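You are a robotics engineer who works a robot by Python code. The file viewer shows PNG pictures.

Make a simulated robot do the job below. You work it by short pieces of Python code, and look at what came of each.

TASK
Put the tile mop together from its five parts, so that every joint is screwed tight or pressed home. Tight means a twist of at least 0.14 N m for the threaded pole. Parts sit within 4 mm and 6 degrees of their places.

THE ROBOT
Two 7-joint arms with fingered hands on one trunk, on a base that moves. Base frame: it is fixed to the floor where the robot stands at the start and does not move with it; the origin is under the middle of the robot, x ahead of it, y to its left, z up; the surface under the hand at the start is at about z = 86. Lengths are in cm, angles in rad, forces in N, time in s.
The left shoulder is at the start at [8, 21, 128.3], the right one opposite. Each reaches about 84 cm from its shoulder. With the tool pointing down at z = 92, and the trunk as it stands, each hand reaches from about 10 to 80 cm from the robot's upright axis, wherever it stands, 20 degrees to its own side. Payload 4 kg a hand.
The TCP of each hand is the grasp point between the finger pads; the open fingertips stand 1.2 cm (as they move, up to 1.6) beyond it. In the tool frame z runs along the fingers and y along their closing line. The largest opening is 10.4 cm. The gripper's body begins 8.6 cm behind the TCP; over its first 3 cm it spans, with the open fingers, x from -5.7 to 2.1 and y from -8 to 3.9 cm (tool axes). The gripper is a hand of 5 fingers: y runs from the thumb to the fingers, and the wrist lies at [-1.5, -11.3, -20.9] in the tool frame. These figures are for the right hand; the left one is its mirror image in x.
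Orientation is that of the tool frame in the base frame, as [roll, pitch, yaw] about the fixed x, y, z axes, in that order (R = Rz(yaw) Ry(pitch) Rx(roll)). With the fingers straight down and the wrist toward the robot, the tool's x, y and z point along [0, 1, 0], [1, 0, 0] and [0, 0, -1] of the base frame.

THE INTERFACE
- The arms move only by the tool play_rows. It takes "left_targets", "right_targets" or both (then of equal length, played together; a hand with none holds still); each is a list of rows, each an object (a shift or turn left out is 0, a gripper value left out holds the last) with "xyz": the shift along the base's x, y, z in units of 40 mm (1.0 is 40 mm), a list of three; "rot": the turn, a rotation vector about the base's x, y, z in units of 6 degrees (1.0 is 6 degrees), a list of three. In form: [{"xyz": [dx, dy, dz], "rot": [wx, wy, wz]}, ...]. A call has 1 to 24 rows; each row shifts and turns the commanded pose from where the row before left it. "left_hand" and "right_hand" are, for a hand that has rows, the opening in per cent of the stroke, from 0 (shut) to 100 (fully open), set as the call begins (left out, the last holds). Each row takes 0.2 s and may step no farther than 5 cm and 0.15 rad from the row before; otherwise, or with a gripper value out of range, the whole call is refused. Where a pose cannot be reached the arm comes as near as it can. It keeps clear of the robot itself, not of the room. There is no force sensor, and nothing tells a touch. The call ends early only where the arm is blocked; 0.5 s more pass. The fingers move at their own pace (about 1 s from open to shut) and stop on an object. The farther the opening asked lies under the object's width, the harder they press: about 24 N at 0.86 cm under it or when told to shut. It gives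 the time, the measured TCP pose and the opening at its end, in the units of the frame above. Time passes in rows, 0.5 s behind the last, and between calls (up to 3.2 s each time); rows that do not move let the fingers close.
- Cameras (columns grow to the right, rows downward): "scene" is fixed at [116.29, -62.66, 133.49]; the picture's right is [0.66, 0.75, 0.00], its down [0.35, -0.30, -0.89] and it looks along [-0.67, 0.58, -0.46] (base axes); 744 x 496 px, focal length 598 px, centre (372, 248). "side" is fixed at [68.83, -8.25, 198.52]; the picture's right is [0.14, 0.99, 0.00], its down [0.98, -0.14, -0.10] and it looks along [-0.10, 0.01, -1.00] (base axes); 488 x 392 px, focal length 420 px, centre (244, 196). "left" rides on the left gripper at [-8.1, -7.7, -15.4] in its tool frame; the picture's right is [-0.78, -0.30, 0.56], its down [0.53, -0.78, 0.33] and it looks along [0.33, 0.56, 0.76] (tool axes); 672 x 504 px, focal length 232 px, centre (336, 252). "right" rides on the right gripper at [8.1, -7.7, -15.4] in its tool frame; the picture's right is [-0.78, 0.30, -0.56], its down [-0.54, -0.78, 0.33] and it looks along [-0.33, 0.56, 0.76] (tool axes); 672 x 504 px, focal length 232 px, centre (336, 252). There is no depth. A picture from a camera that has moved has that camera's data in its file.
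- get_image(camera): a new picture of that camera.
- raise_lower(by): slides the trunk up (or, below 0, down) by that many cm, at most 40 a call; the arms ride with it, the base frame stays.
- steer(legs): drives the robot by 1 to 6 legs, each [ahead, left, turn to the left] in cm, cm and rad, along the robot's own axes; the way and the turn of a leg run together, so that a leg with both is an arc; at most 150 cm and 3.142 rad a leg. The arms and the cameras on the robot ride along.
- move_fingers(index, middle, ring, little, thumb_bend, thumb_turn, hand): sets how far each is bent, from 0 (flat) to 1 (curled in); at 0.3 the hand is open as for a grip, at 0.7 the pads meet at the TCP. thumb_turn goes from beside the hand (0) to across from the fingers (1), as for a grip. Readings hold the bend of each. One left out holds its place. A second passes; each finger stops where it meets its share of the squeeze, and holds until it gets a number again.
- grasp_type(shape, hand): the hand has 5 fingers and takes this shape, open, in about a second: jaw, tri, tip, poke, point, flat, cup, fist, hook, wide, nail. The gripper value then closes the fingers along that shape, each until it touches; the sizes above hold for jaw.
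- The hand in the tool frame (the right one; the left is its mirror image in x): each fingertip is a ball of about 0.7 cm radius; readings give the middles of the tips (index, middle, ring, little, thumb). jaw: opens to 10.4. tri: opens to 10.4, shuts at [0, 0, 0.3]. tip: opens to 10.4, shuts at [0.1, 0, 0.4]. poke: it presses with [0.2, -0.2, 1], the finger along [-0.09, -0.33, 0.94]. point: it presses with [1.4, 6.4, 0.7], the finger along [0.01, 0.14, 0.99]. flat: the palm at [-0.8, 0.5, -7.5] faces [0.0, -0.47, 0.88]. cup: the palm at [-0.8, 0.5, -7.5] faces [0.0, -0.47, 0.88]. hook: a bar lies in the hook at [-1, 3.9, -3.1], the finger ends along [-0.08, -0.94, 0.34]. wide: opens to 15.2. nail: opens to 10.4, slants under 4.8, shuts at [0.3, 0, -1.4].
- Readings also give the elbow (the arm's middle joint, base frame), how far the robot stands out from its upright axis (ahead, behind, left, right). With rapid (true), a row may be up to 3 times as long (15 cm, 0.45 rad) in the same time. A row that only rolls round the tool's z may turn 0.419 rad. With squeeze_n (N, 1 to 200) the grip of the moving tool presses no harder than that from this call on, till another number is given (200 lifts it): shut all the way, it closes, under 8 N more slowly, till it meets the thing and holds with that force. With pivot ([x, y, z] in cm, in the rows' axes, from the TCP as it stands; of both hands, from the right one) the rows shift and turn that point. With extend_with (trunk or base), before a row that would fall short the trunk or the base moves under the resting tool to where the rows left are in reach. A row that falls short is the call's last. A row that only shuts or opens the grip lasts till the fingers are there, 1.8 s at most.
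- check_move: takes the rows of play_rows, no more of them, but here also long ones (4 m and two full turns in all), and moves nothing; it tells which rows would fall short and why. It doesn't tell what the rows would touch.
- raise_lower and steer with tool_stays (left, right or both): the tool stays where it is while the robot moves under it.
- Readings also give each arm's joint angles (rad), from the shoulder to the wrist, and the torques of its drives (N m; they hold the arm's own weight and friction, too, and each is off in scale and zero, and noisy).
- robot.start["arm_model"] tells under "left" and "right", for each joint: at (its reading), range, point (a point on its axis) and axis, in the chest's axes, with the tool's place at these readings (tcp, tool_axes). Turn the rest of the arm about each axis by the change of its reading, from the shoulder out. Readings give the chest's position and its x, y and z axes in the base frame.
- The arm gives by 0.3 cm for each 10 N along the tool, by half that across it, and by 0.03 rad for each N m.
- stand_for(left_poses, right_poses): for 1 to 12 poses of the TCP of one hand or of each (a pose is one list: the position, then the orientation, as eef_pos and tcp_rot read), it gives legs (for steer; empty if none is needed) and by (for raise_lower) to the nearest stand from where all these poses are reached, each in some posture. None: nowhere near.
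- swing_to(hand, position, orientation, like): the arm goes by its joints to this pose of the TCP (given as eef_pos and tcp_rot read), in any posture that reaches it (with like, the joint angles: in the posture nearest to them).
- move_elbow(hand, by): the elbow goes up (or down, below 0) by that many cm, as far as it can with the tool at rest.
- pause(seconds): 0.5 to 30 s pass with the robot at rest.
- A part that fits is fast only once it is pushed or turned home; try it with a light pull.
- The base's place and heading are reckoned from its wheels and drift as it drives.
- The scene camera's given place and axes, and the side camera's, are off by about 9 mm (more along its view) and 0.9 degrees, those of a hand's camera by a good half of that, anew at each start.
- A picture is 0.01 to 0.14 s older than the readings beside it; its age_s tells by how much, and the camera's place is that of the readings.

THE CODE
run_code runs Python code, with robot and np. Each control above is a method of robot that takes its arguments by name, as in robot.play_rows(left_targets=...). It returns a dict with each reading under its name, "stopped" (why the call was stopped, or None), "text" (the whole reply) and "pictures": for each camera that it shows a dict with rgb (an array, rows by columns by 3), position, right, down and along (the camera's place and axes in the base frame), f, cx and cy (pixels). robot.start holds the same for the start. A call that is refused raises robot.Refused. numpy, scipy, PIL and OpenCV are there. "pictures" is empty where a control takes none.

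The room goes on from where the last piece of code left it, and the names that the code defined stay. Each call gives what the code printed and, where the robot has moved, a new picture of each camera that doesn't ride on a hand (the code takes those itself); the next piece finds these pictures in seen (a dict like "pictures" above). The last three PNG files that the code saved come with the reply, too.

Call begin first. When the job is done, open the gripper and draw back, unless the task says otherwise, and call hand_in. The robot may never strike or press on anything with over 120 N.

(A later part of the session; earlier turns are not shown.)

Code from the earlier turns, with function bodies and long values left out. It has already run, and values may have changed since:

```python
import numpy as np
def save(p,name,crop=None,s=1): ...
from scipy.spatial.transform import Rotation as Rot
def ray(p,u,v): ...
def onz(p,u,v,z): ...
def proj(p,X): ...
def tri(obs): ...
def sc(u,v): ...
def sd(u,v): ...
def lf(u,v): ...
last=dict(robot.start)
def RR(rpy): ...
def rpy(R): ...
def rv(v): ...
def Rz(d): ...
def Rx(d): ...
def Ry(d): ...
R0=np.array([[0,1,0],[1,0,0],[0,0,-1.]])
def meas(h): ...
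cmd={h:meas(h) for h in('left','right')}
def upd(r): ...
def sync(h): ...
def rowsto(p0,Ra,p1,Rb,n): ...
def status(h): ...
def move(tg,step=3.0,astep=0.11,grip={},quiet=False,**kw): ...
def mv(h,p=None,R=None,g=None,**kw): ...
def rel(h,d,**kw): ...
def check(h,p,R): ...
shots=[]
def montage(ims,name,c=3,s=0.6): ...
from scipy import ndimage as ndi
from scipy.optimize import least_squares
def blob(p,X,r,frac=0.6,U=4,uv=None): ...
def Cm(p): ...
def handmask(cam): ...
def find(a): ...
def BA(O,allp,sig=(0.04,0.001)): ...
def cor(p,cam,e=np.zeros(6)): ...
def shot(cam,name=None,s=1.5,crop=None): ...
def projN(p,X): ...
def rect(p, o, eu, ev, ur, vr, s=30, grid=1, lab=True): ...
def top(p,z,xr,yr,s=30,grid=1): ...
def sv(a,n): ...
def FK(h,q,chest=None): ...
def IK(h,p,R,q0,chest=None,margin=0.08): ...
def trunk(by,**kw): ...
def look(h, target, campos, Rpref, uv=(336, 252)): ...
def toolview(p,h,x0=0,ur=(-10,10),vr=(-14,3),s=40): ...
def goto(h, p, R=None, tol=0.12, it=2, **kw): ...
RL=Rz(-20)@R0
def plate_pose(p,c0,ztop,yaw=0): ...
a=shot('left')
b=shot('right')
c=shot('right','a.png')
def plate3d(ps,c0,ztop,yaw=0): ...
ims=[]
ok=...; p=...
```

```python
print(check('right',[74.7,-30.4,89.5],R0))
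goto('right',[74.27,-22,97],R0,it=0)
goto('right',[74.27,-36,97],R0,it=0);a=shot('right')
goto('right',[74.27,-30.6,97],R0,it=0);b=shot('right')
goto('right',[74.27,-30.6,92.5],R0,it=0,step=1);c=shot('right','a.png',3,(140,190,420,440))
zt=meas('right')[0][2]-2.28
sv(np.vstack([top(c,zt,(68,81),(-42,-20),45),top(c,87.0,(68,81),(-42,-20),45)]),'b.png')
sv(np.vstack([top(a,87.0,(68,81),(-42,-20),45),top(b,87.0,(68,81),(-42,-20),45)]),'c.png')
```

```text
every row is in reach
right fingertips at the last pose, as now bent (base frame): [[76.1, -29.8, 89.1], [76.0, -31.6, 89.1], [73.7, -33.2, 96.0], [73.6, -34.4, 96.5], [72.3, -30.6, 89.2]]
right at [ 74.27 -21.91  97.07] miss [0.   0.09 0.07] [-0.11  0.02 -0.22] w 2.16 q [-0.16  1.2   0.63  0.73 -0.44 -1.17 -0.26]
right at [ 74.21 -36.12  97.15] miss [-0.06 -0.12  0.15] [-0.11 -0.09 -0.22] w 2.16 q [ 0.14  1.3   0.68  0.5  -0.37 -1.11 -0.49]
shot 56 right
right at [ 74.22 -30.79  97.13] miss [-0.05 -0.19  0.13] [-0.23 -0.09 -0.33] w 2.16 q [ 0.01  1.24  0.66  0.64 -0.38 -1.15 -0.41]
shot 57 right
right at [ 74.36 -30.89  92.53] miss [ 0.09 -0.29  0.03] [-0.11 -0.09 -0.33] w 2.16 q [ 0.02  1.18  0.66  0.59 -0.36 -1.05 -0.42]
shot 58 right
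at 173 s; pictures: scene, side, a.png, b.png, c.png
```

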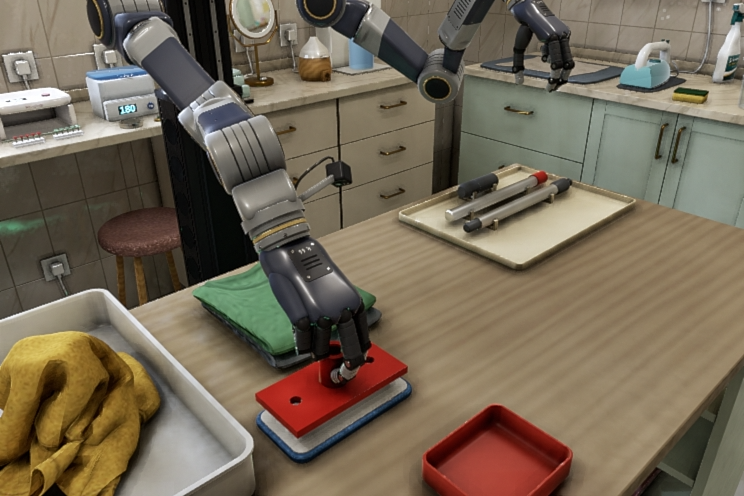

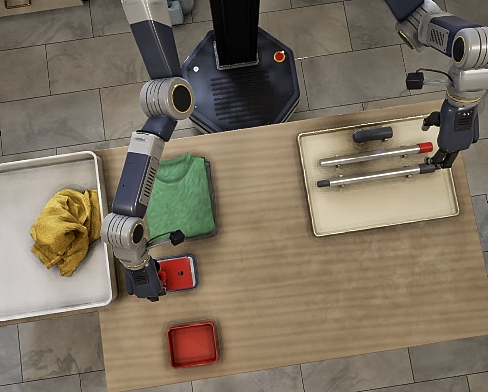

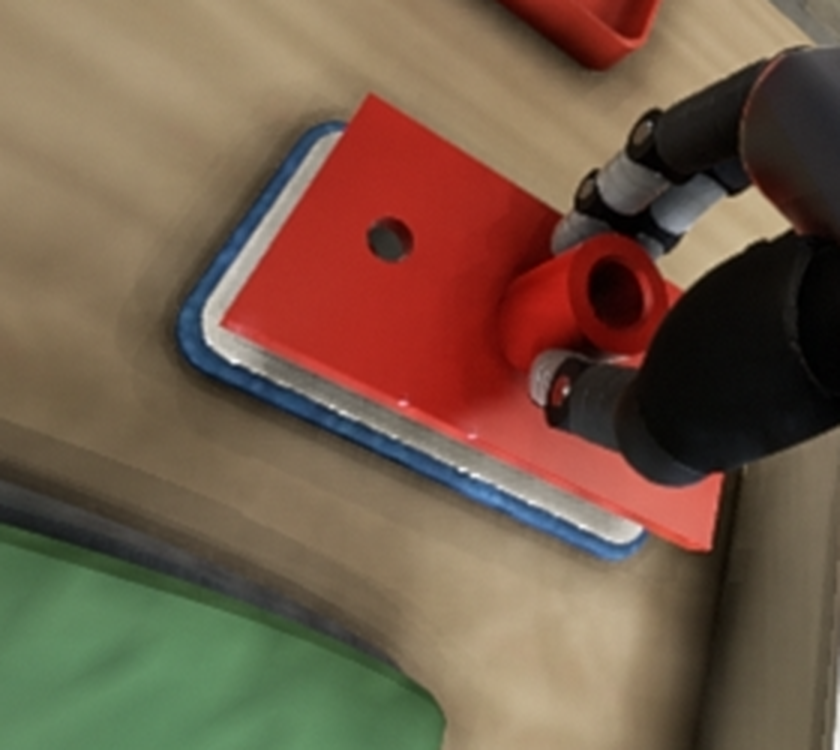

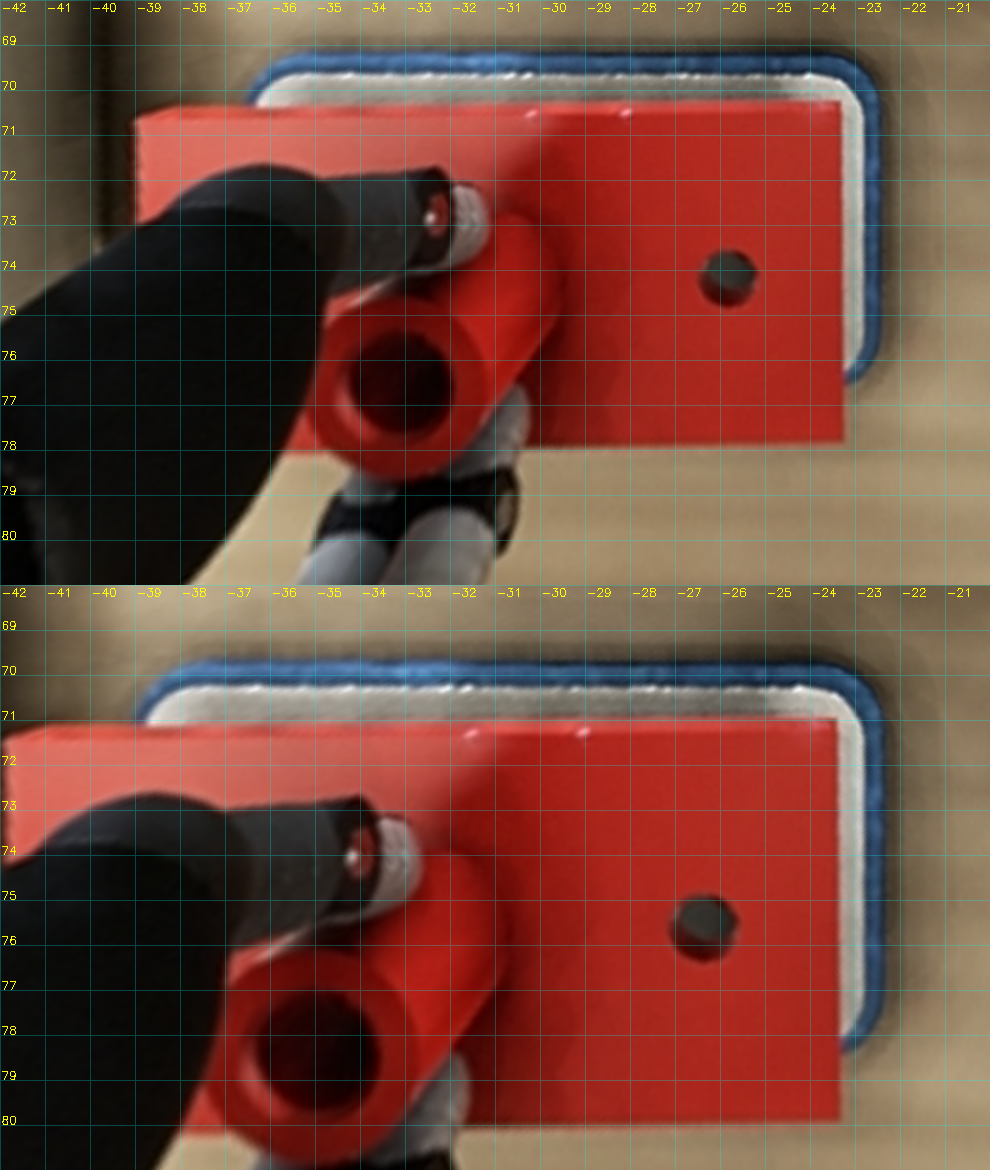

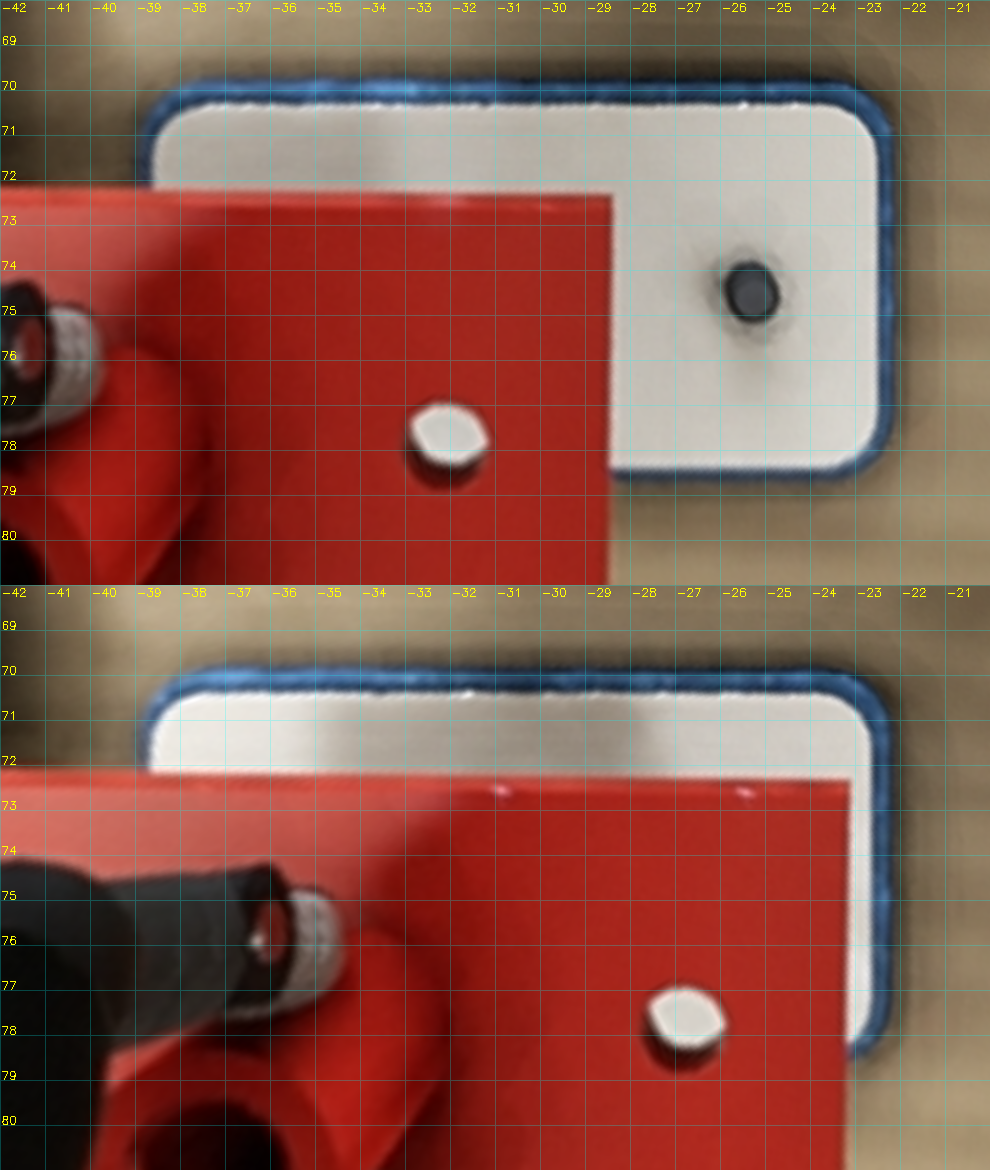

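```python
def samp(img,uv):
    return ndi.map_coordinates(img,[uv[...,1]-.5,uv[...,0]-.5],order=1,mode='nearest')
def edge_pts(p,img,X,N,rng=0.5,thr=20):
    # along the outward normal N, find the strongest fall of img
    ts=np.linspace(-rng,rng,41);out=[];idx=[]
    for i,(x,n) in enumerate(zip(X,N)):
        uv=projN(p,x+ts[:,None]*n);v=ndi.gaussian_filter1d(samp(img,uv),1.5);g=-np.gradient(v);k=np.argmax(g)
        if 3<k<37 and v[max(k-6,0)]-v[min(k+6,40)]>thr:
            w=np.clip(g[k-3:k+4],0,None);t=(ts[k-3:k+4]*w).sum()/w.sum();out.append(x+t*n);idx.append(i)
    return np.array(out),np.array(idx)
def fit_rect(p,img,c,yaw,sides,rng=0.5,thr=20):
    # sides: (axis, signed half size, z, from, to)
    x=np.array([c[0],c[1],yaw],float)
    for it in range(3):
        R=Rz(x[2]);Xs=[];Ns=[];hs=[];Ls=[]
        for ax,hh,z,a,b in sides:
            for t in np.linspace(a,b,20):
                l=np.zeros(3);l[ax]=hh;l[1-ax]=t;n=np.zeros(3);n[ax]=np.sign(hh)
                Xs.append(R@l+[x[0],x[1],z]);Ns.append(R@n);Ls.append(n);hs.append(abs(hh))
        Y,i=edge_pts(p,img,np.array(Xs),np.array(Ns),rng,thr);Ln=np.array(Ls)[i];hh=np.array(hs)[i]
        f=lambda v:(((Y-[v[0],v[1],0])@Rz(v[2]))*Ln).sum(1)-hh
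        s=least_squares(f,x,loss='cauchy',f_scale=0.05);x=s.x
    return x,np.median(np.abs(s.fun)),len(i)
def both(p,dz=2.28):
    a=p['rgb'].astype(float);red=a[...,0]-a[...,1];wh=a[...,:2].min(2)
    pp=p['hands']['right'][0];zt=pp[2]-dz
    A=fit_rect(p,red,pp[:2],0,[(1,7.75,zt,-3.3,3.3),(0,3.79,zt,1.5,7.3),(0,-3.79,zt-.9,-6.5,7.3),(1,-7.75,zt,-3.4,-2.0)],0.6)
    B=fit_rect(p,wh,[74.27,-30.6],0,[(1,8.05,87,-2.8,2.0),(0,-4.07,87,-6.5,6.5)],0.35,30)
    print('plate',A,'pad',B,'diff',A[0]-B[0]);return A[0]-B[0]
for i in(57,58): both(shots[i])
d=both(shot('right'))
mv('right',cmd['right'][0]+[-d[0],-d[1],-1.0],Rz(-d[2])@cmd['right'][1],step=0.5)
c=shot('right','a.png',3,(140,190,420,440));d=both(c)
save(shot('scene'),'b.png',(240,330,440,480),5)
```

```text
plate (array([ 74.29, -30.76,   0.14]), np.float64(0.026108806980157162), 80) pad (array([ 74.47, -30.69,  -0.1 ]), np.float64(0.014623202549751912), 40) diff [-0.18 -0.07  0.24]
plate (array([ 74.26, -31.13,   1.72]), np.float64(0.03354547238796357), 80) pad (array([ 74.33, -30.85,  -0.12]), np.float64(0.00296715467752362), 40) diff [-0.06 -0.28  1.84]
shot 59 right
plate (array([ 74.26, -31.13,   1.72]), np.float64(0.03808164440999251), 80) pad (array([ 74.33, -30.85,  -0.11]), np.float64(0.008048673095676584), 40) diff [-0.07 -0.28  1.83]
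right pos [ 74.25 -30.45  91.7 ] err [-0.61 -0.37  0.06] roterr [0.03 0.21 0.26] w 2.16 q [ 0.01  1.17  0.66  0.58 -0.37 -1.03 -0.38] tq [ 0.51 27.11 -1.98  7.11  0.31  0.72  0.15]
shot 60 right
plate (array([ 74.15, -30.55,  -0.48]), np.float64(0.01586072881920031), 80) pad (array([ 74.24, -30.73,  -0.04]), np.float64(0.008515205647133595), 40) diff [-0.09  0.18 -0.44]
shot 61 scene
at 174 s; pictures: scene, side, a.png, b.png
```

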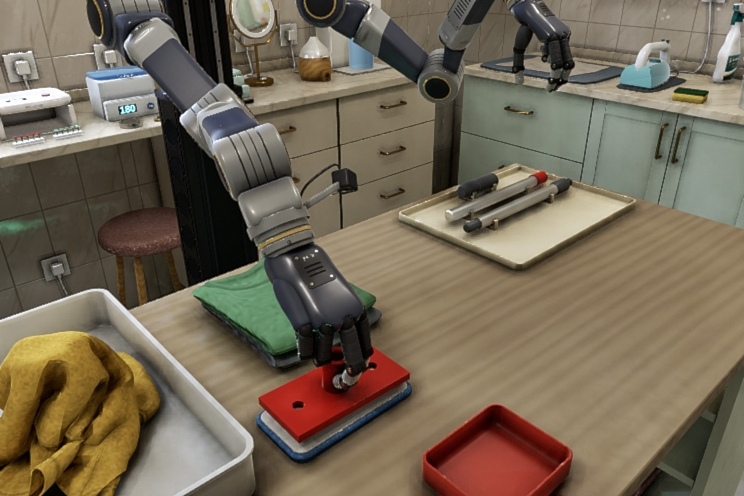

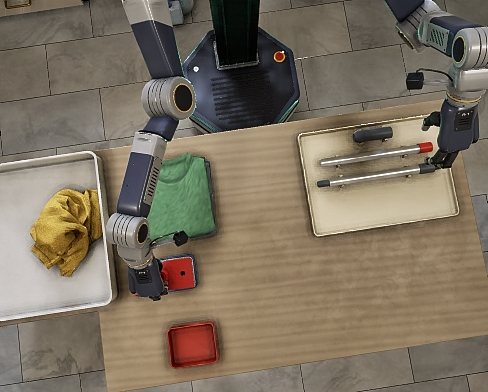

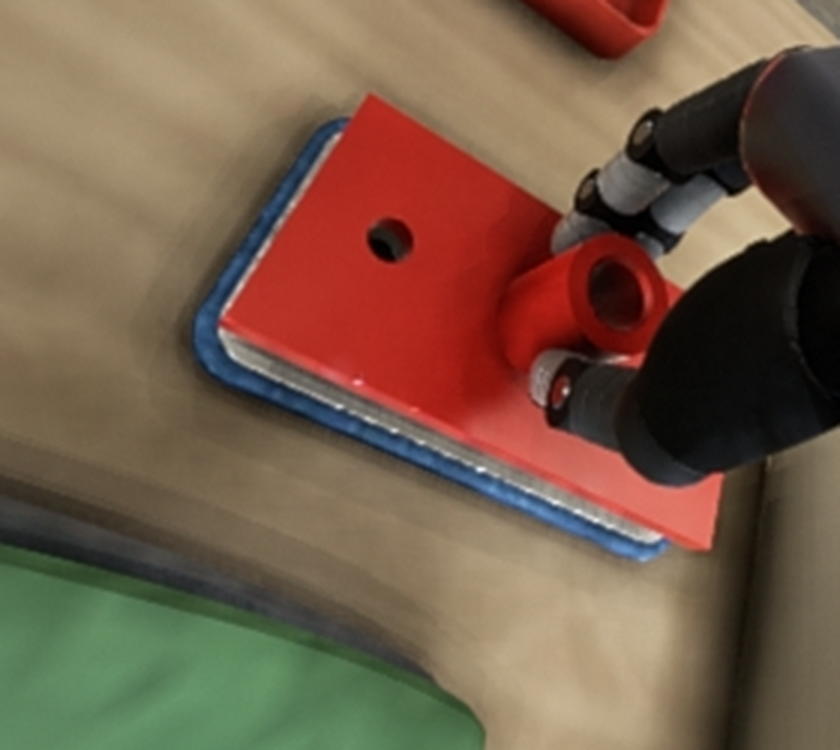

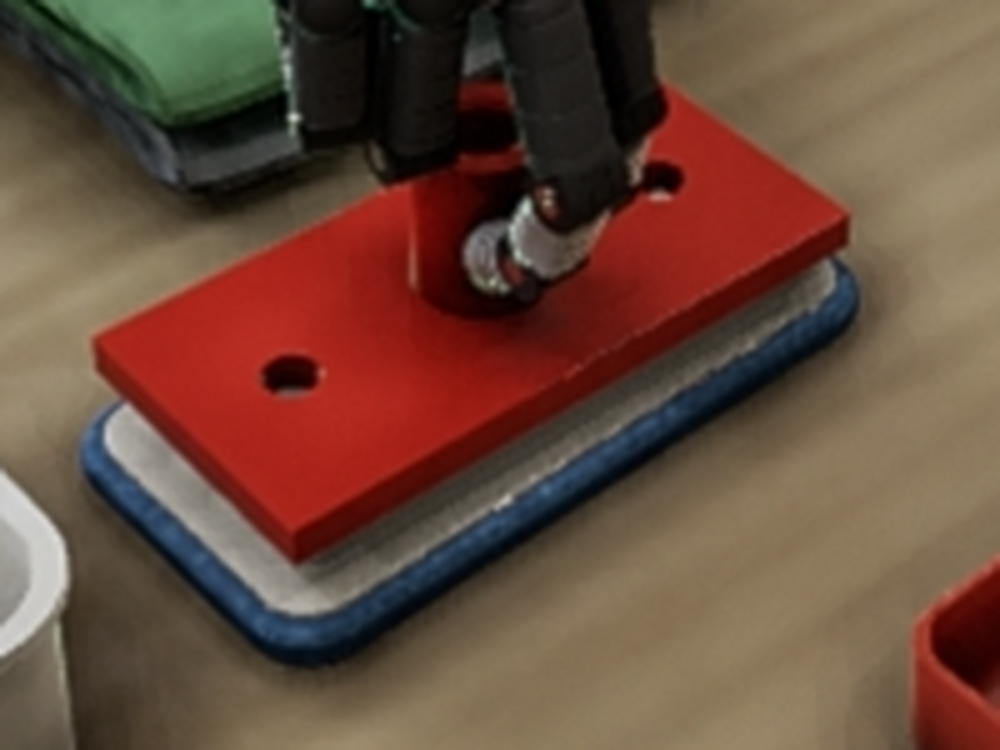

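```python
mv('right',cmd['right'][0]+[0.07,-0.15,-0.4],Rz(0.3)@cmd['right'][1],step=0.3)
ims=[];im2=[]
c=shot('right');d=both(c);ims.append(c['rgb'][200:400,180:400]);im2.append(shot('scene')['rgb'][330:480,240:440])
if np.abs(d[:2]).max()<0.15:
    for i in range(2):
        rel('right',[0,0,-0.4],step=0.2)
        c=shot('right');d=both(c);ims.append(c['rgb'][200:400,180:400]);im2.append(shot('scene')['rgb'][330:480,240:440])
montage(ims,'a.png',3,2.2);montage(im2,'b.png',3,2.6)
```

```text
right pos [ 74.23 -30.5   91.19] err [-0.7  -0.27 -0.05] roterr [ 0.03  0.27 -0.04] w 2.16 q [ 0.02  1.17  0.66  0.56 -0.37 -1.02 -0.38] tq [-0.06 25.78 -1.6   7.14  0.3   0.7   0.1 ]
shot 62 right
plate (array([ 74.23, -30.59,  -0.19]), np.float64(0.031114597363548047), 80) pad (array([ 74.22, -30.67,  -0.04]), np.float64(0.0037638811596742983), 40) diff [ 0.01  0.08 -0.15]
shot 63 scene
right pos [ 74.29 -30.5   90.96] err [-0.64 -0.27  0.12] roterr [-0.03  0.21 -0.04] w 2.22 q [ 0.02  1.16  0.66  0.56 -0.37 -1.01 -0.38] tq [-0.23 25.9  -1.34  7.18  0.36  0.63  0.06]
shot 64 right
plate (array([ 74.26, -30.48,   0.44]), np.float64(0.03019103752361274), 80) pad (array([ 74.41, -30.62,  -0.39]), np.float64(0.0024891676776395144), 40) diff [-0.15  0.14  0.83]
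shot 65 scene
right pos [ 74.4  -30.59  90.45] err [-0.53 -0.36  0.01] roterr [0.03 0.15 0.02] w 2.22 q [ 0.03  1.16  0.65  0.54 -0.37 -0.99 -0.38] tq [ 0.32 25.83 -1.93  6.58  0.24  0.73  0.15]
shot 66 right
plate (array([ 74.35, -30.49,  -1.47]), np.float64(0.02920956936737662), 80) pad (array([ 74.45, -30.63,  -1.28]), np.float64(0.004620789808729597), 40) diff [-0.09  0.14 -0.19]
shot 67 scene
at 177 s; pictures: scene, side, a.png, b.png
```

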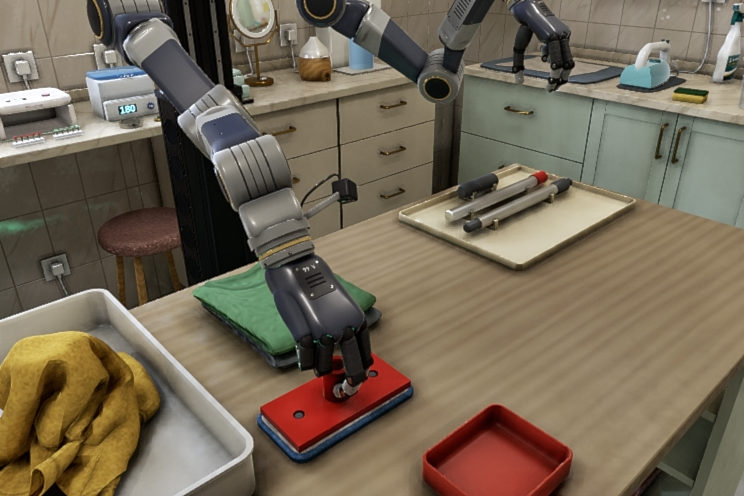

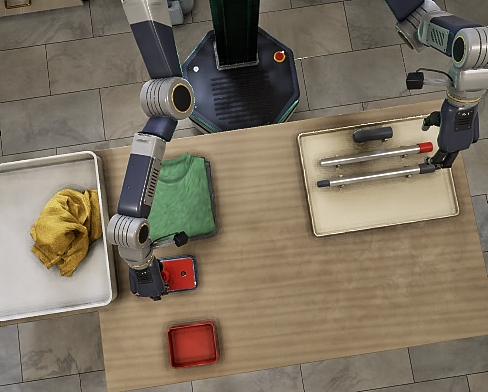

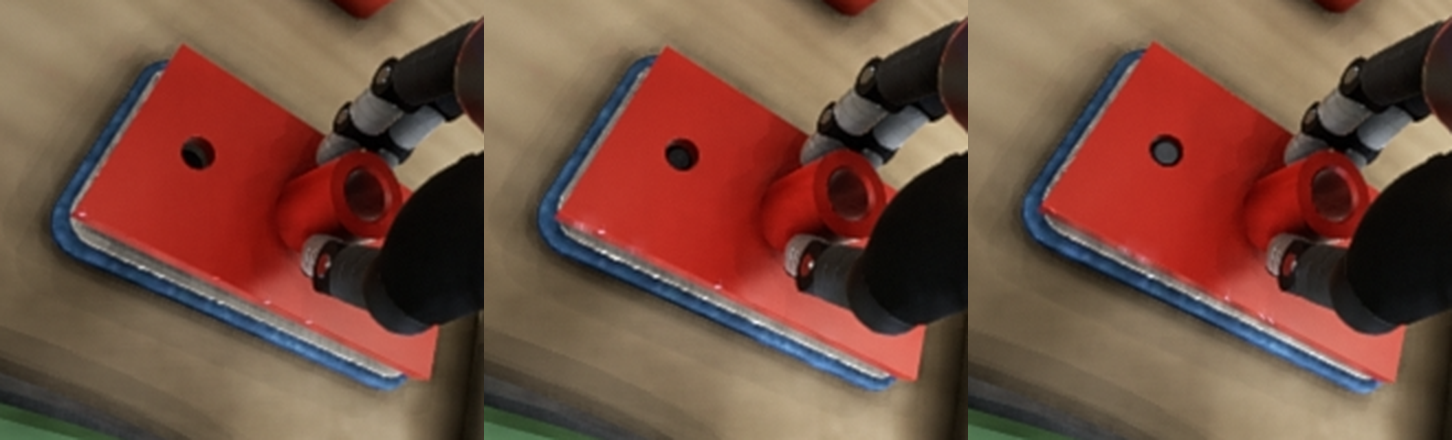

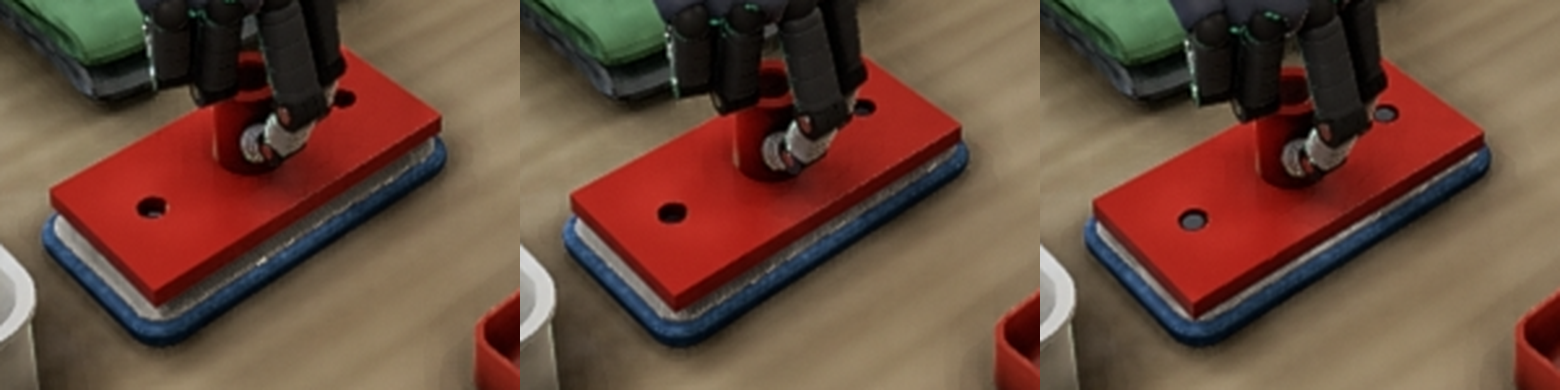

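```python
ims=[];im2=[]
for i in range(3):
    rel('right',[0,0,-0.35],step=0.2)
    c=shot('right');ims.append(c['rgb'][200:400,180:400]);im2.append(shot('scene')['rgb'][330:480,240:440]);print(last['right_fingertips'])
montage(ims,'a.png',3,2.2);montage(im2,'b.png',3,2.6)
```

```text
right pos [ 74.43 -30.61  90.4 ] err [-0.5  -0.38  0.31] roterr [ 0.02  0.03 -0.04] w 2.2 q [ 0.03  1.16  0.65  0.54 -0.37 -0.99 -0.38] tq [ 0.5  21.2  -1.1   5.63  0.    0.33  0.02]
shot 68 right
shot 69 scene
[[0.87, 1.76, 0.44], [-0.84, 1.77, 0.42], [-2.44, -0.46, -6.53], [-3.73, -0.61, -6.98], [0.09, -2.05, 0.24]]
right pos [ 74.44 -30.6   90.29] err [-0.49 -0.37  0.55] roterr [ 0.07 -0.32 -0.04] w 2.22 q [ 0.03  1.16  0.65  0.54 -0.36 -0.98 -0.38] tq [ 0.12 16.3  -0.4   3.24 -0.14 -0.03 -0.1 ]
shot 70 right
shot 71 scene
[[0.87, 1.76, 0.44], [-0.84, 1.77, 0.42], [-2.44, -0.46, -6.53], [-3.73, -0.61, -6.98], [0.09, -2.05, 0.24]]
right pos [ 74.45 -30.6   90.25] err [-0.48 -0.37  0.86] roterr [-0.16 -0.43 -0.21] w 2.28 q [ 0.03  1.16  0.65  0.53 -0.36 -0.97 -0.38] tq [ 0.49 13.39 -0.42  2.77 -0.33 -0.19 -0.09]
shot 72 right
shot 73 scene
[[0.84, 1.81, 0.35], [-0.84, 1.77, 0.42], [-2.44, -0.46, -6.53], [-3.73, -0.61, -6.98], [0.09, -2.05, 0.24]]
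at 179 s; pictures: scene, side, a.png, b.png
```

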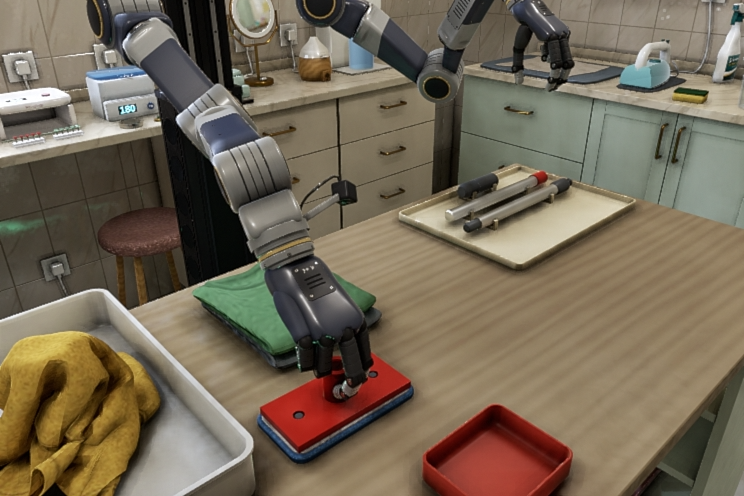

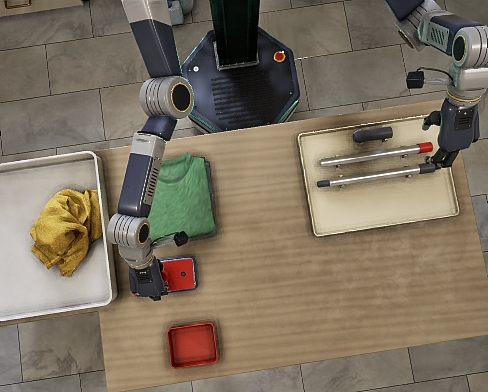

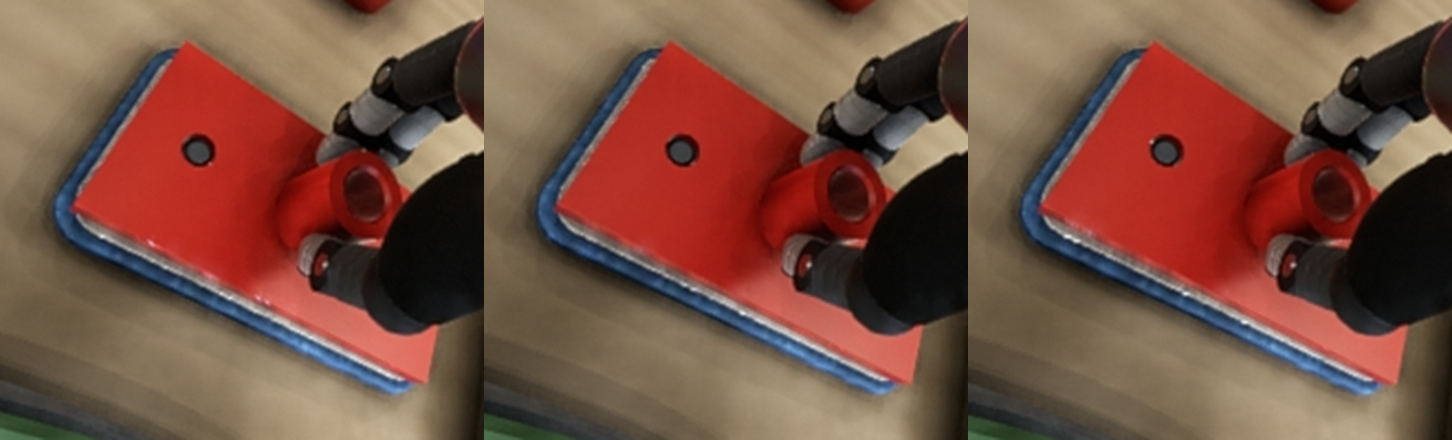

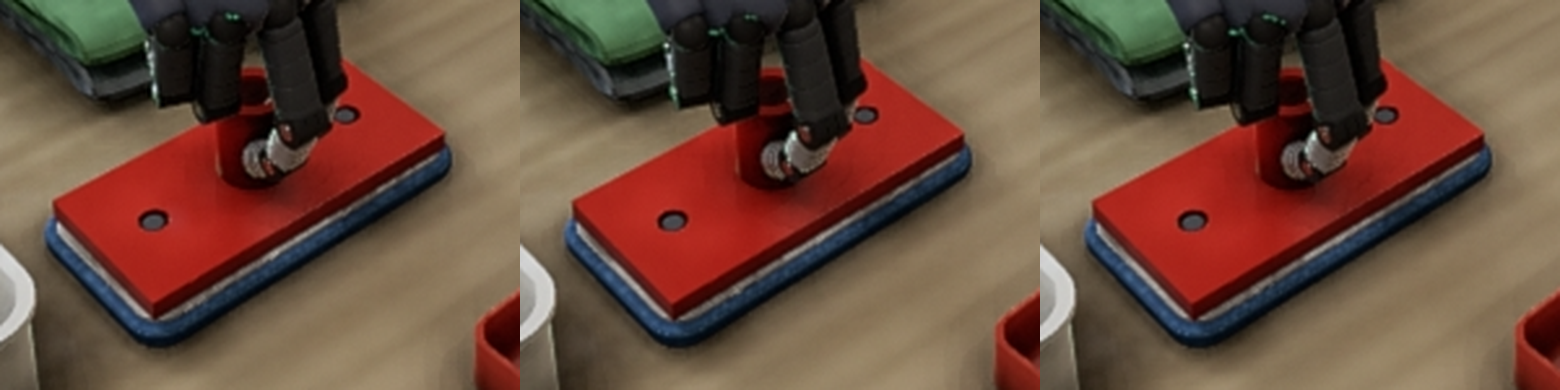

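```python
def jac(h,q=None):
    q=np.array(last[h+'_joint angles']) if q is None else q;p0,Ra,_=FK(h,q);J=np.zeros((6,7))
    for i in range(7):
        d=q.copy();d[i]+=1e-4;p1,Rb,_=FK(h,d);J[:3,i]=(p1-p0)/100/1e-4;J[3:,i]=Rot.from_matrix(Rb@Ra.T).as_rotvec()/1e-4
    return J
def tq(h): return np.array(last[h+'_joint torques'])
W7=np.array([.4,.6,.5,.4,.12,.12,.06])
def force(h,t0):
    J=jac(h);return np.linalg.lstsq(J[:3].T/W7[:,None],(tq(h)-t0)/W7,rcond=None)[0]
t0=np.array([-0.06,25.9,-1.6,7.14,0.3,0.7,0.1])
ims=[];im2=[]
for i in range(2):
    rel('right',[0,0,-0.35],step=0.2);print('F',force('right',t0))
c=shot('right');ims.append(c['rgb'][200:400,180:400]);im2.append(shot('scene')['rgb'][330:480,240:440]);print(last['right_fingertips'])
rel('right',[0,0,1.5],step=0.3);print('F',force('right',t0))
c=shot('right');ims.append(c['rgb'][200:400,180:400]);im2.append(shot('scene')['rgb'][330:480,240:440])
rel('right',[0,0,0.6],step=0.2);print('F',force('right',t0))
c=shot('right');ims.append(c['rgb'][200:400,180:400]);im2.append(shot('scene')['rgb'][330:480,240:440])
montage(ims,'a.png',3,2.2);montage(im2,'b.png',3,2.6)
```

```text
right pos [ 74.62 -30.61  90.35] err [-0.31 -0.38  1.31] roterr [-0.17 -0.54 -0.21] w 2.27 q [ 0.03  1.16  0.65  0.52 -0.36 -0.96 -0.38] tq [ 0.37 12.06 -0.47  0.84 -0.24 -0.11  0.03]
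F [  7.91  -0.83 -22.95]
right pos [ 74.6  -30.61  90.28] err [-0.33 -0.38  1.59] roterr [-0.06 -0.72 -0.32] w 2.37 q [ 0.04  1.16  0.65  0.52 -0.36 -0.96 -0.38] tq [ 0.06  7.61  0.03  0.14 -0.44 -0.53 -0.12]
F [  8.41  -1.09 -28.15]
shot 74 right
shot 75 scene
[[0.87, 1.73, 0.38], [-0.87, 1.72, 0.24], [-2.44, -0.46, -6.53], [-3.73, -0.61, -6.98], [0.0, -2.11, 0.29]]
right pos [ 74.37 -30.43  90.43] err [-0.56 -0.2   0.24] roterr [ 0.08 -0.03 -0.15] w 2.23 q [ 0.01  1.16  0.7   0.55 -0.4  -0.99 -0.39] tq [ 0.12 24.19 -1.91  4.93  0.3   0.26  0.16]
F [ 0.19  0.69 -3.77]
shot 76 right
shot 77 scene
right pos [ 74.32 -30.48  90.87] err [-0.61 -0.25  0.08] roterr [-0.03  0.21 -0.1 ] w 2.23 q [ 0.01  1.17  0.69  0.56 -0.4  -1.01 -0.39] tq [-0.12 26.37 -2.21  6.93  0.36  0.65  0.07]
F [-0.38  0.24  0.51]
shot 78 right
shot 79 scene
at 183 s; pictures: scene, side, a.png, b.png
```

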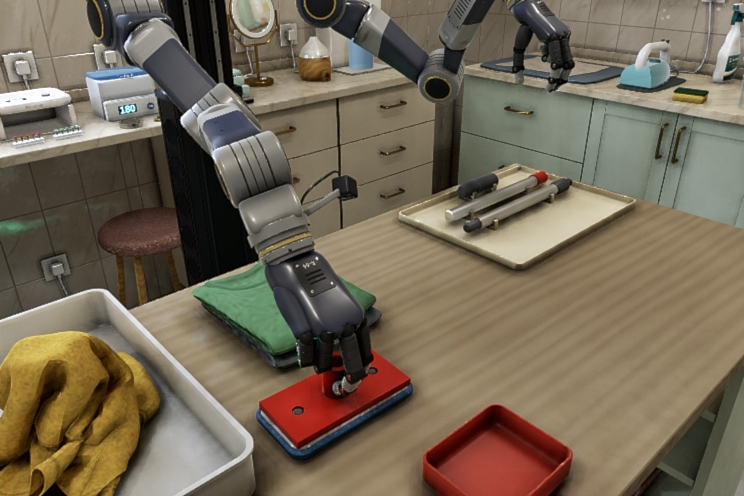

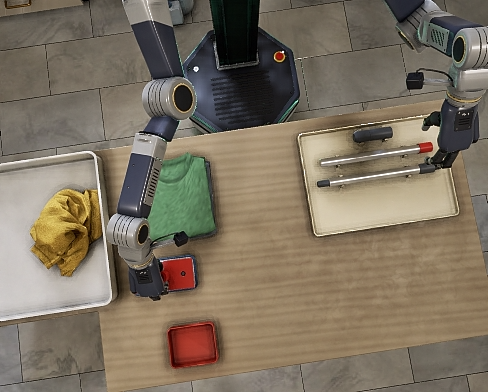

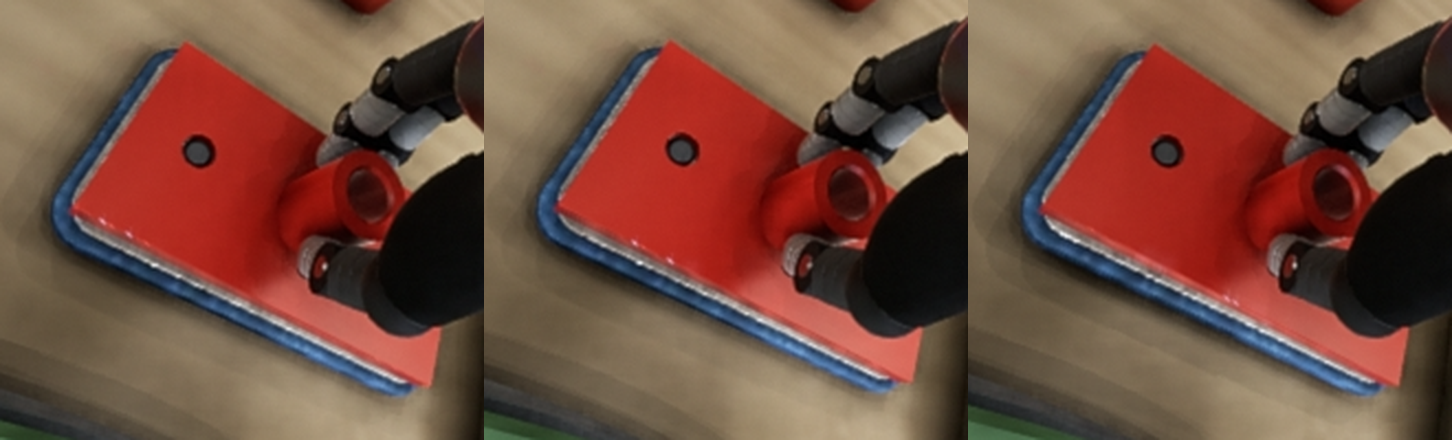

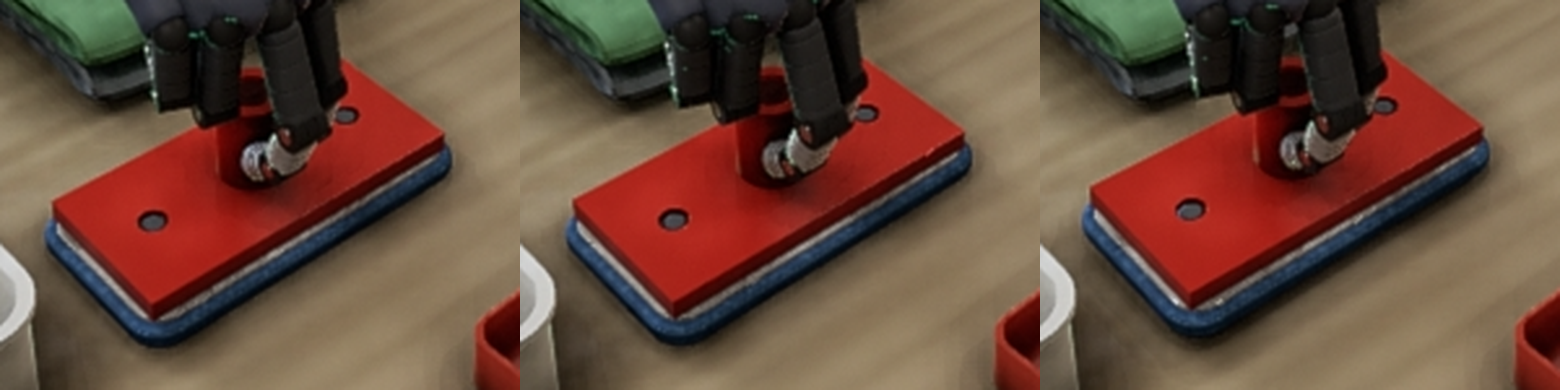

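```python
def side(h,psi,tilt=0):
    z=np.array([np.cos(np.radians(psi)),np.sin(np.radians(psi)),0]);x=np.array([0,0,1. if h=='right' else -1.])
    return np.stack([x,np.cross(z,x),z],1)
for X in(50,54,58):
  for cz in(135,146):
    ch=[0.3,0.1,cz];out=[]
    for sgn in(1,-1):
        q=np.array([0.2,0.9,-0.1,1.2,1.5,-1.2,0.1]);q,e=IK('left',np.array([X,-3.5,131.]),side('left',-70),q,ch)
        for psi in range(-70,-70+sgn*130,sgn*10):
            q2,e=IK('left',np.array([X,-3.5,131.]),side('left',psi),q,ch,0.15)
            if e>0.2 or q2[3]<0.45: break
            q=q2;lastpsi=psi
        out.append((lastpsi,np.round(q,1),np.round(FK('left',q,ch)[2][3])))
    print(X,cz,out)
for cz in(125,135,146):
  for psi in(20,45,70,100):
    q,e=IK('right',np.array([54,-3.5,108.]),side('right',psi),np.array([-0.2,0.9,0.1,1.2,-1.5,-1.2,-0.1]),[0.3,0.1,cz]);print(cz,psi,q,round(e,2),FK('right',q,[0.3,0.1,cz])[2][3])
```

```text
50 135 [(20, array([-1.2,  1. ,  0.3,  1. , -2. , -1.9,  2.7]), array([ 17.,  -1., 116.])), (-150, array([-0. ,  1.1, -0.1,  0.7,  1.7, -1.9,  0.3]), array([ 34.,  20., 120.]))]
50 146 [(0, array([-0.9,  0.5, -0.2,  1.3, -1.5, -1.7,  2.9]), array([ 16.,  10., 119.])), (-150, array([-0. ,  1. , -0.2,  0.5,  1.8, -1.8, -0. ]), array([ 33.,  21., 129.]))]
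54 135 [(20, array([-1. ,  1. ,  0.2,  0.9, -1.8, -1.9,  2.8]), array([ 20.,  -0., 118.])), (-140, array([-0.1,  1.1,  0.1,  0.7,  1.5, -1.8,  0.3]), array([ 34.,  19., 120.]))]
54 146 [(-10, array([-0.9,  0.5, -0.1,  1.4, -1.5, -1.4,  2.8]), array([ 16.,  12., 118.])), (-140, array([-0. ,  1. , -0.1,  0.5,  1.6, -1.7, -0. ]), array([ 33.,  21., 129.]))]
58 135 [(10, array([-0.9,  1. ,  0.1,  1. , -1.7, -1.7,  2.7]), array([ 22.,   2., 116.])), (-130, array([-0.1,  1.1,  0.1,  0.7,  1.5, -1.6,  0.2]), array([ 34.,  19., 120.]))]
58 146 [(-10, array([-1. ,  0.6,  0.2,  1.3, -1.6, -1.3,  2.9]), array([ 16.,   9., 119.])), (-130, array([-0. ,  1. ,  0. ,  0.5,  1.6, -1.6, -0. ]), array([ 33.,  20., 129.]))]
125 20 [-0.6   0.17 -0.17  1.73 -1.37 -1.1   2.78] 0.0 [ 10.69 -19.56  95.08]
125 45 [-0.35 -0.01 -0.08  1.9  -0.76 -0.43  2.28] 0.0 [  5.94 -21.9   95.01]
125 70 [-0.23  0.08  0.19  1.82  1.05 -0.62  0.59] 0.0 [  8.45 -20.49  94.93]
125 100 [-0.66  1.1   1.71  1.42  0.38 -1.93 -0.21] 0.0 [ 27.93  -2.94 111.52]
135 20 [-1.74  0.19  1.15  1.57 -1.57 -0.88  2.92] 2.2 [  5.37 -16.6  105.36]
135 45 [ 0.92 -0.24 -1.11  1.66 -1.57 -0.04  2.92] 0.66 [  1.66 -15.71 106.08]
135 70 [-0.2   0.01  0.14  1.55  1.6  -0.52 -0.03] 0.0 [  6.2  -21.05 104.98]
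135 100 [-0.54  1.07  1.97  1.15  0.18 -1.87 -0.56] 0.0 [ 29.91  -5.72 121.16]
146 20 [-1.79  0.21  1.31  1.4  -1.54 -0.77  2.92] 6.14 [  4.86 -15.81 116.54]
146 45 [-0.27 -0.03 -0.16  1.21  0.65  0.48  0.97] 0.0 [  5.23 -22.06 116.07]
146 70 [-0.47  0.06  0.45  1.13  2.1  -0.65 -0.67] 0.0 [  7.65 -20.17 115.94]
146 100 [-0.33  0.82  1.87  0.67  0.27 -1.66 -0.73] 0.0 [ 28.56 -11.87 126.02]
at 183 s; pictures: none, as the robot has not moved
```

```python
rel('right',[0,0,5],step=1,quiet=True)
goto('right',[70,-5,96],R0,it=0,step=2.5)
goto('right',[54,-3.5,96],R0,it=0,step=2.5)
goto('right',[54,-3.5,91.2],R0,it=1,step=1);t0=tq('right')
for i in range(4):
    rel('right',[0,0,-0.3],step=0.3);F_=force('right',t0);print('F',F_)
    if F_[2]<-2.5: break
shot('right','a.png');print(last['right_elbow'])
```

```text
right at [69.91 -4.94 96.4 ] miss [-0.09  0.06  0.4 ] [ 0.   -0.09  0.07] w 2.2 q [-0.52  1.1   0.59  0.89 -0.58 -1.21  0.05]
right at [53.84 -3.47 96.34] miss [-0.16  0.03  0.34] [-0.06 -0.09  0.07] w 2.19 q [-0.88  0.71  0.62  1.65 -0.54 -1.54  0.07]
right at [53.91 -3.49 91.26] miss [-0.09  0.01  0.06] [ 0.   -0.09  0.07] w 2.13 q [-0.9   0.6   0.65  1.6  -0.48 -1.41  0.13]
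right pos [54.   -3.58 90.96] err [-0.58 -0.35  0.08] roterr [ 0.08 -0.05  0.32] w 2.13 q [-0.9   0.59  0.65  1.59 -0.48 -1.41  0.13] tq [ 0.36 15.77 -2.62  7.21  0.    0.84  0.18]
F [-0.84 -0.33  1.29]
right pos [53.95 -3.62 90.63] err [-0.63 -0.39  0.05] roterr [ 0.08 -0.05  0.32] w 2.13 q [-0.9   0.59  0.65  1.59 -0.48 -1.4   0.13] tq [-0.05 15.71 -2.73  7.67 -0.02  0.82  0.19]
F [-1.7  -0.37  2.46]
right pos [53.92 -3.62 90.5 ] err [-0.66 -0.39  0.22] roterr [ 0.08 -0.16  0.32] w 2.09 q [-0.9   0.58  0.65  1.59 -0.48 -1.39  0.14] tq [ 0.31 14.46 -2.18  6.39 -0.02  0.51  0.1 ]
F [-1.13 -0.55 -1.21]
right pos [53.95 -3.6  90.45] err [-0.63 -0.37  0.47] roterr [ 0.02 -0.39  0.38] w 2.12 q [-0.9   0.58  0.65  1.58 -0.47 -1.39  0.14] tq [ 0.1  13.15 -1.91  4.39  0.09  0.45  0.14]
F [ 1.51  0.54 -6.67]
shot 80 right
[16.48, -8.63, 96.4]
at 194 s; pictures: scene, side, a.png
```

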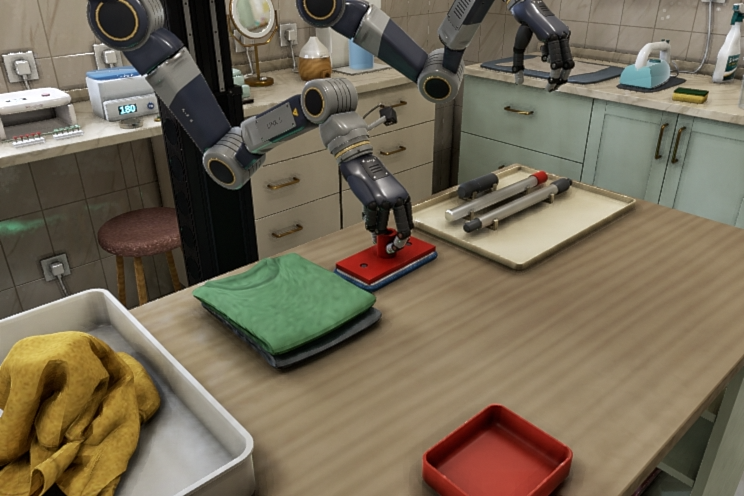

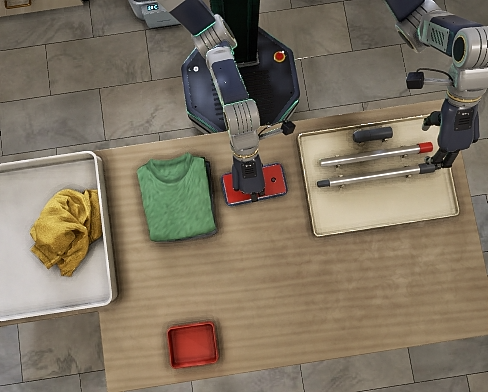

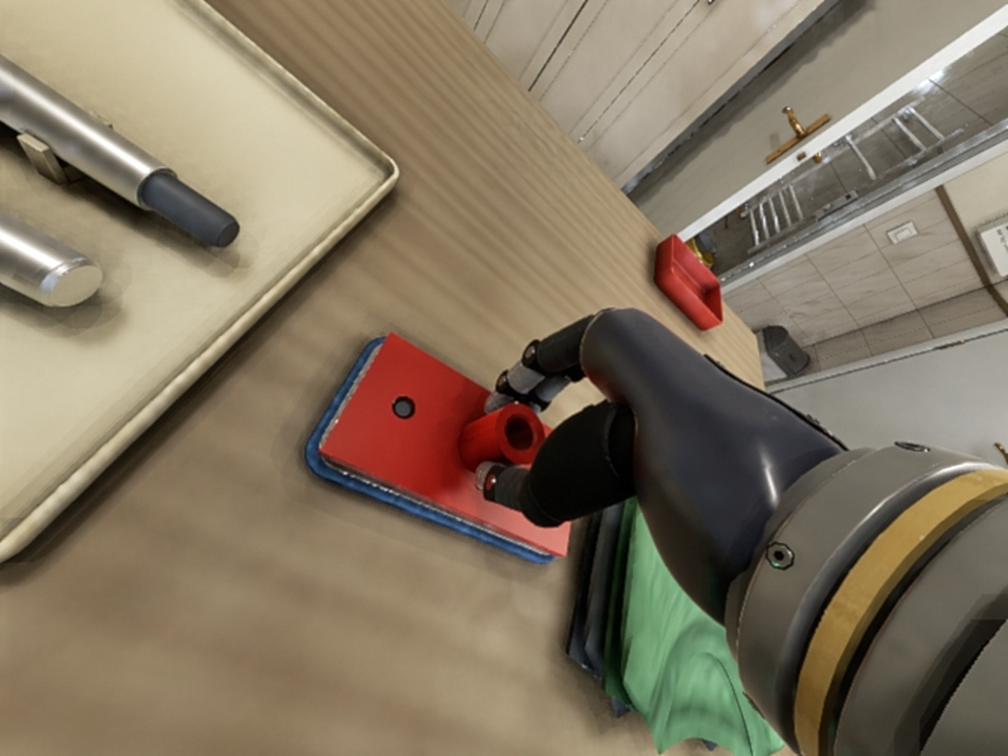

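```python
rel('right',[0,0,0.3],quiet=True)
mv('right',g=52,quiet=True);upd(robot.pause(seconds=0.5))
rel('right',[0,0,8],step=1.5,quiet=True)
a=shot('right')
goto('right',[54,-14,100],R0,it=0);b=shot('right','a.png')
upd(robot.grasp_type(shape='poke',hand='right'));print(last['right_fingertips'])
goto('right',[50,-10,100],Rz(30)@R0,it=0);c=shot('right')
o=plate3d([a,b,c],[54,-3.5],88.1,0)
sv(np.vstack([top(q,88.1,(48,60),(-14,7),45) for q in(b,c)]),'b.png')
```

```text
shot 81 right
right at [ 53.99 -13.85  99.99] miss [-0.01  0.15 -0.01] [-0.06 -0.26  0.13] w 5.47 q [-0.68  0.77  0.7   1.78 -0.45 -1.68 -0.24]
shot 82 right
[[0.14, 0.54, 0.49], [-0.85, -0.36, -4.08], [-2.47, -0.72, -5.14], [-3.9, -0.84, -5.52], [1.12, 0.14, -3.96]]
right at [ 49.98 -10.15  99.95] miss [-0.02 -0.15 -0.05] [-0.52 -0.13 -0.2 ] w 0.0 q [-0.66  0.73  0.69  1.86 -0.13 -1.86 -0.62]
shot 83 right
h1 (array([53.92, -8.55, 88.21]), [array([-0.5, -0.1]), array([0.3, 0.3])])
h2 (array([53.83,  1.85, 88.02]), [array([-0.5,  0.5]), array([-0.1, -0.3]), array([0.5, 0.2])])
s (array([53.92, -3.34, 91.92]), [array([-0.5,  0.6]), array([-0. , -0.5]), array([0.4, 0.1])])
at 203 s; pictures: scene, side, a.png, b.png
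```

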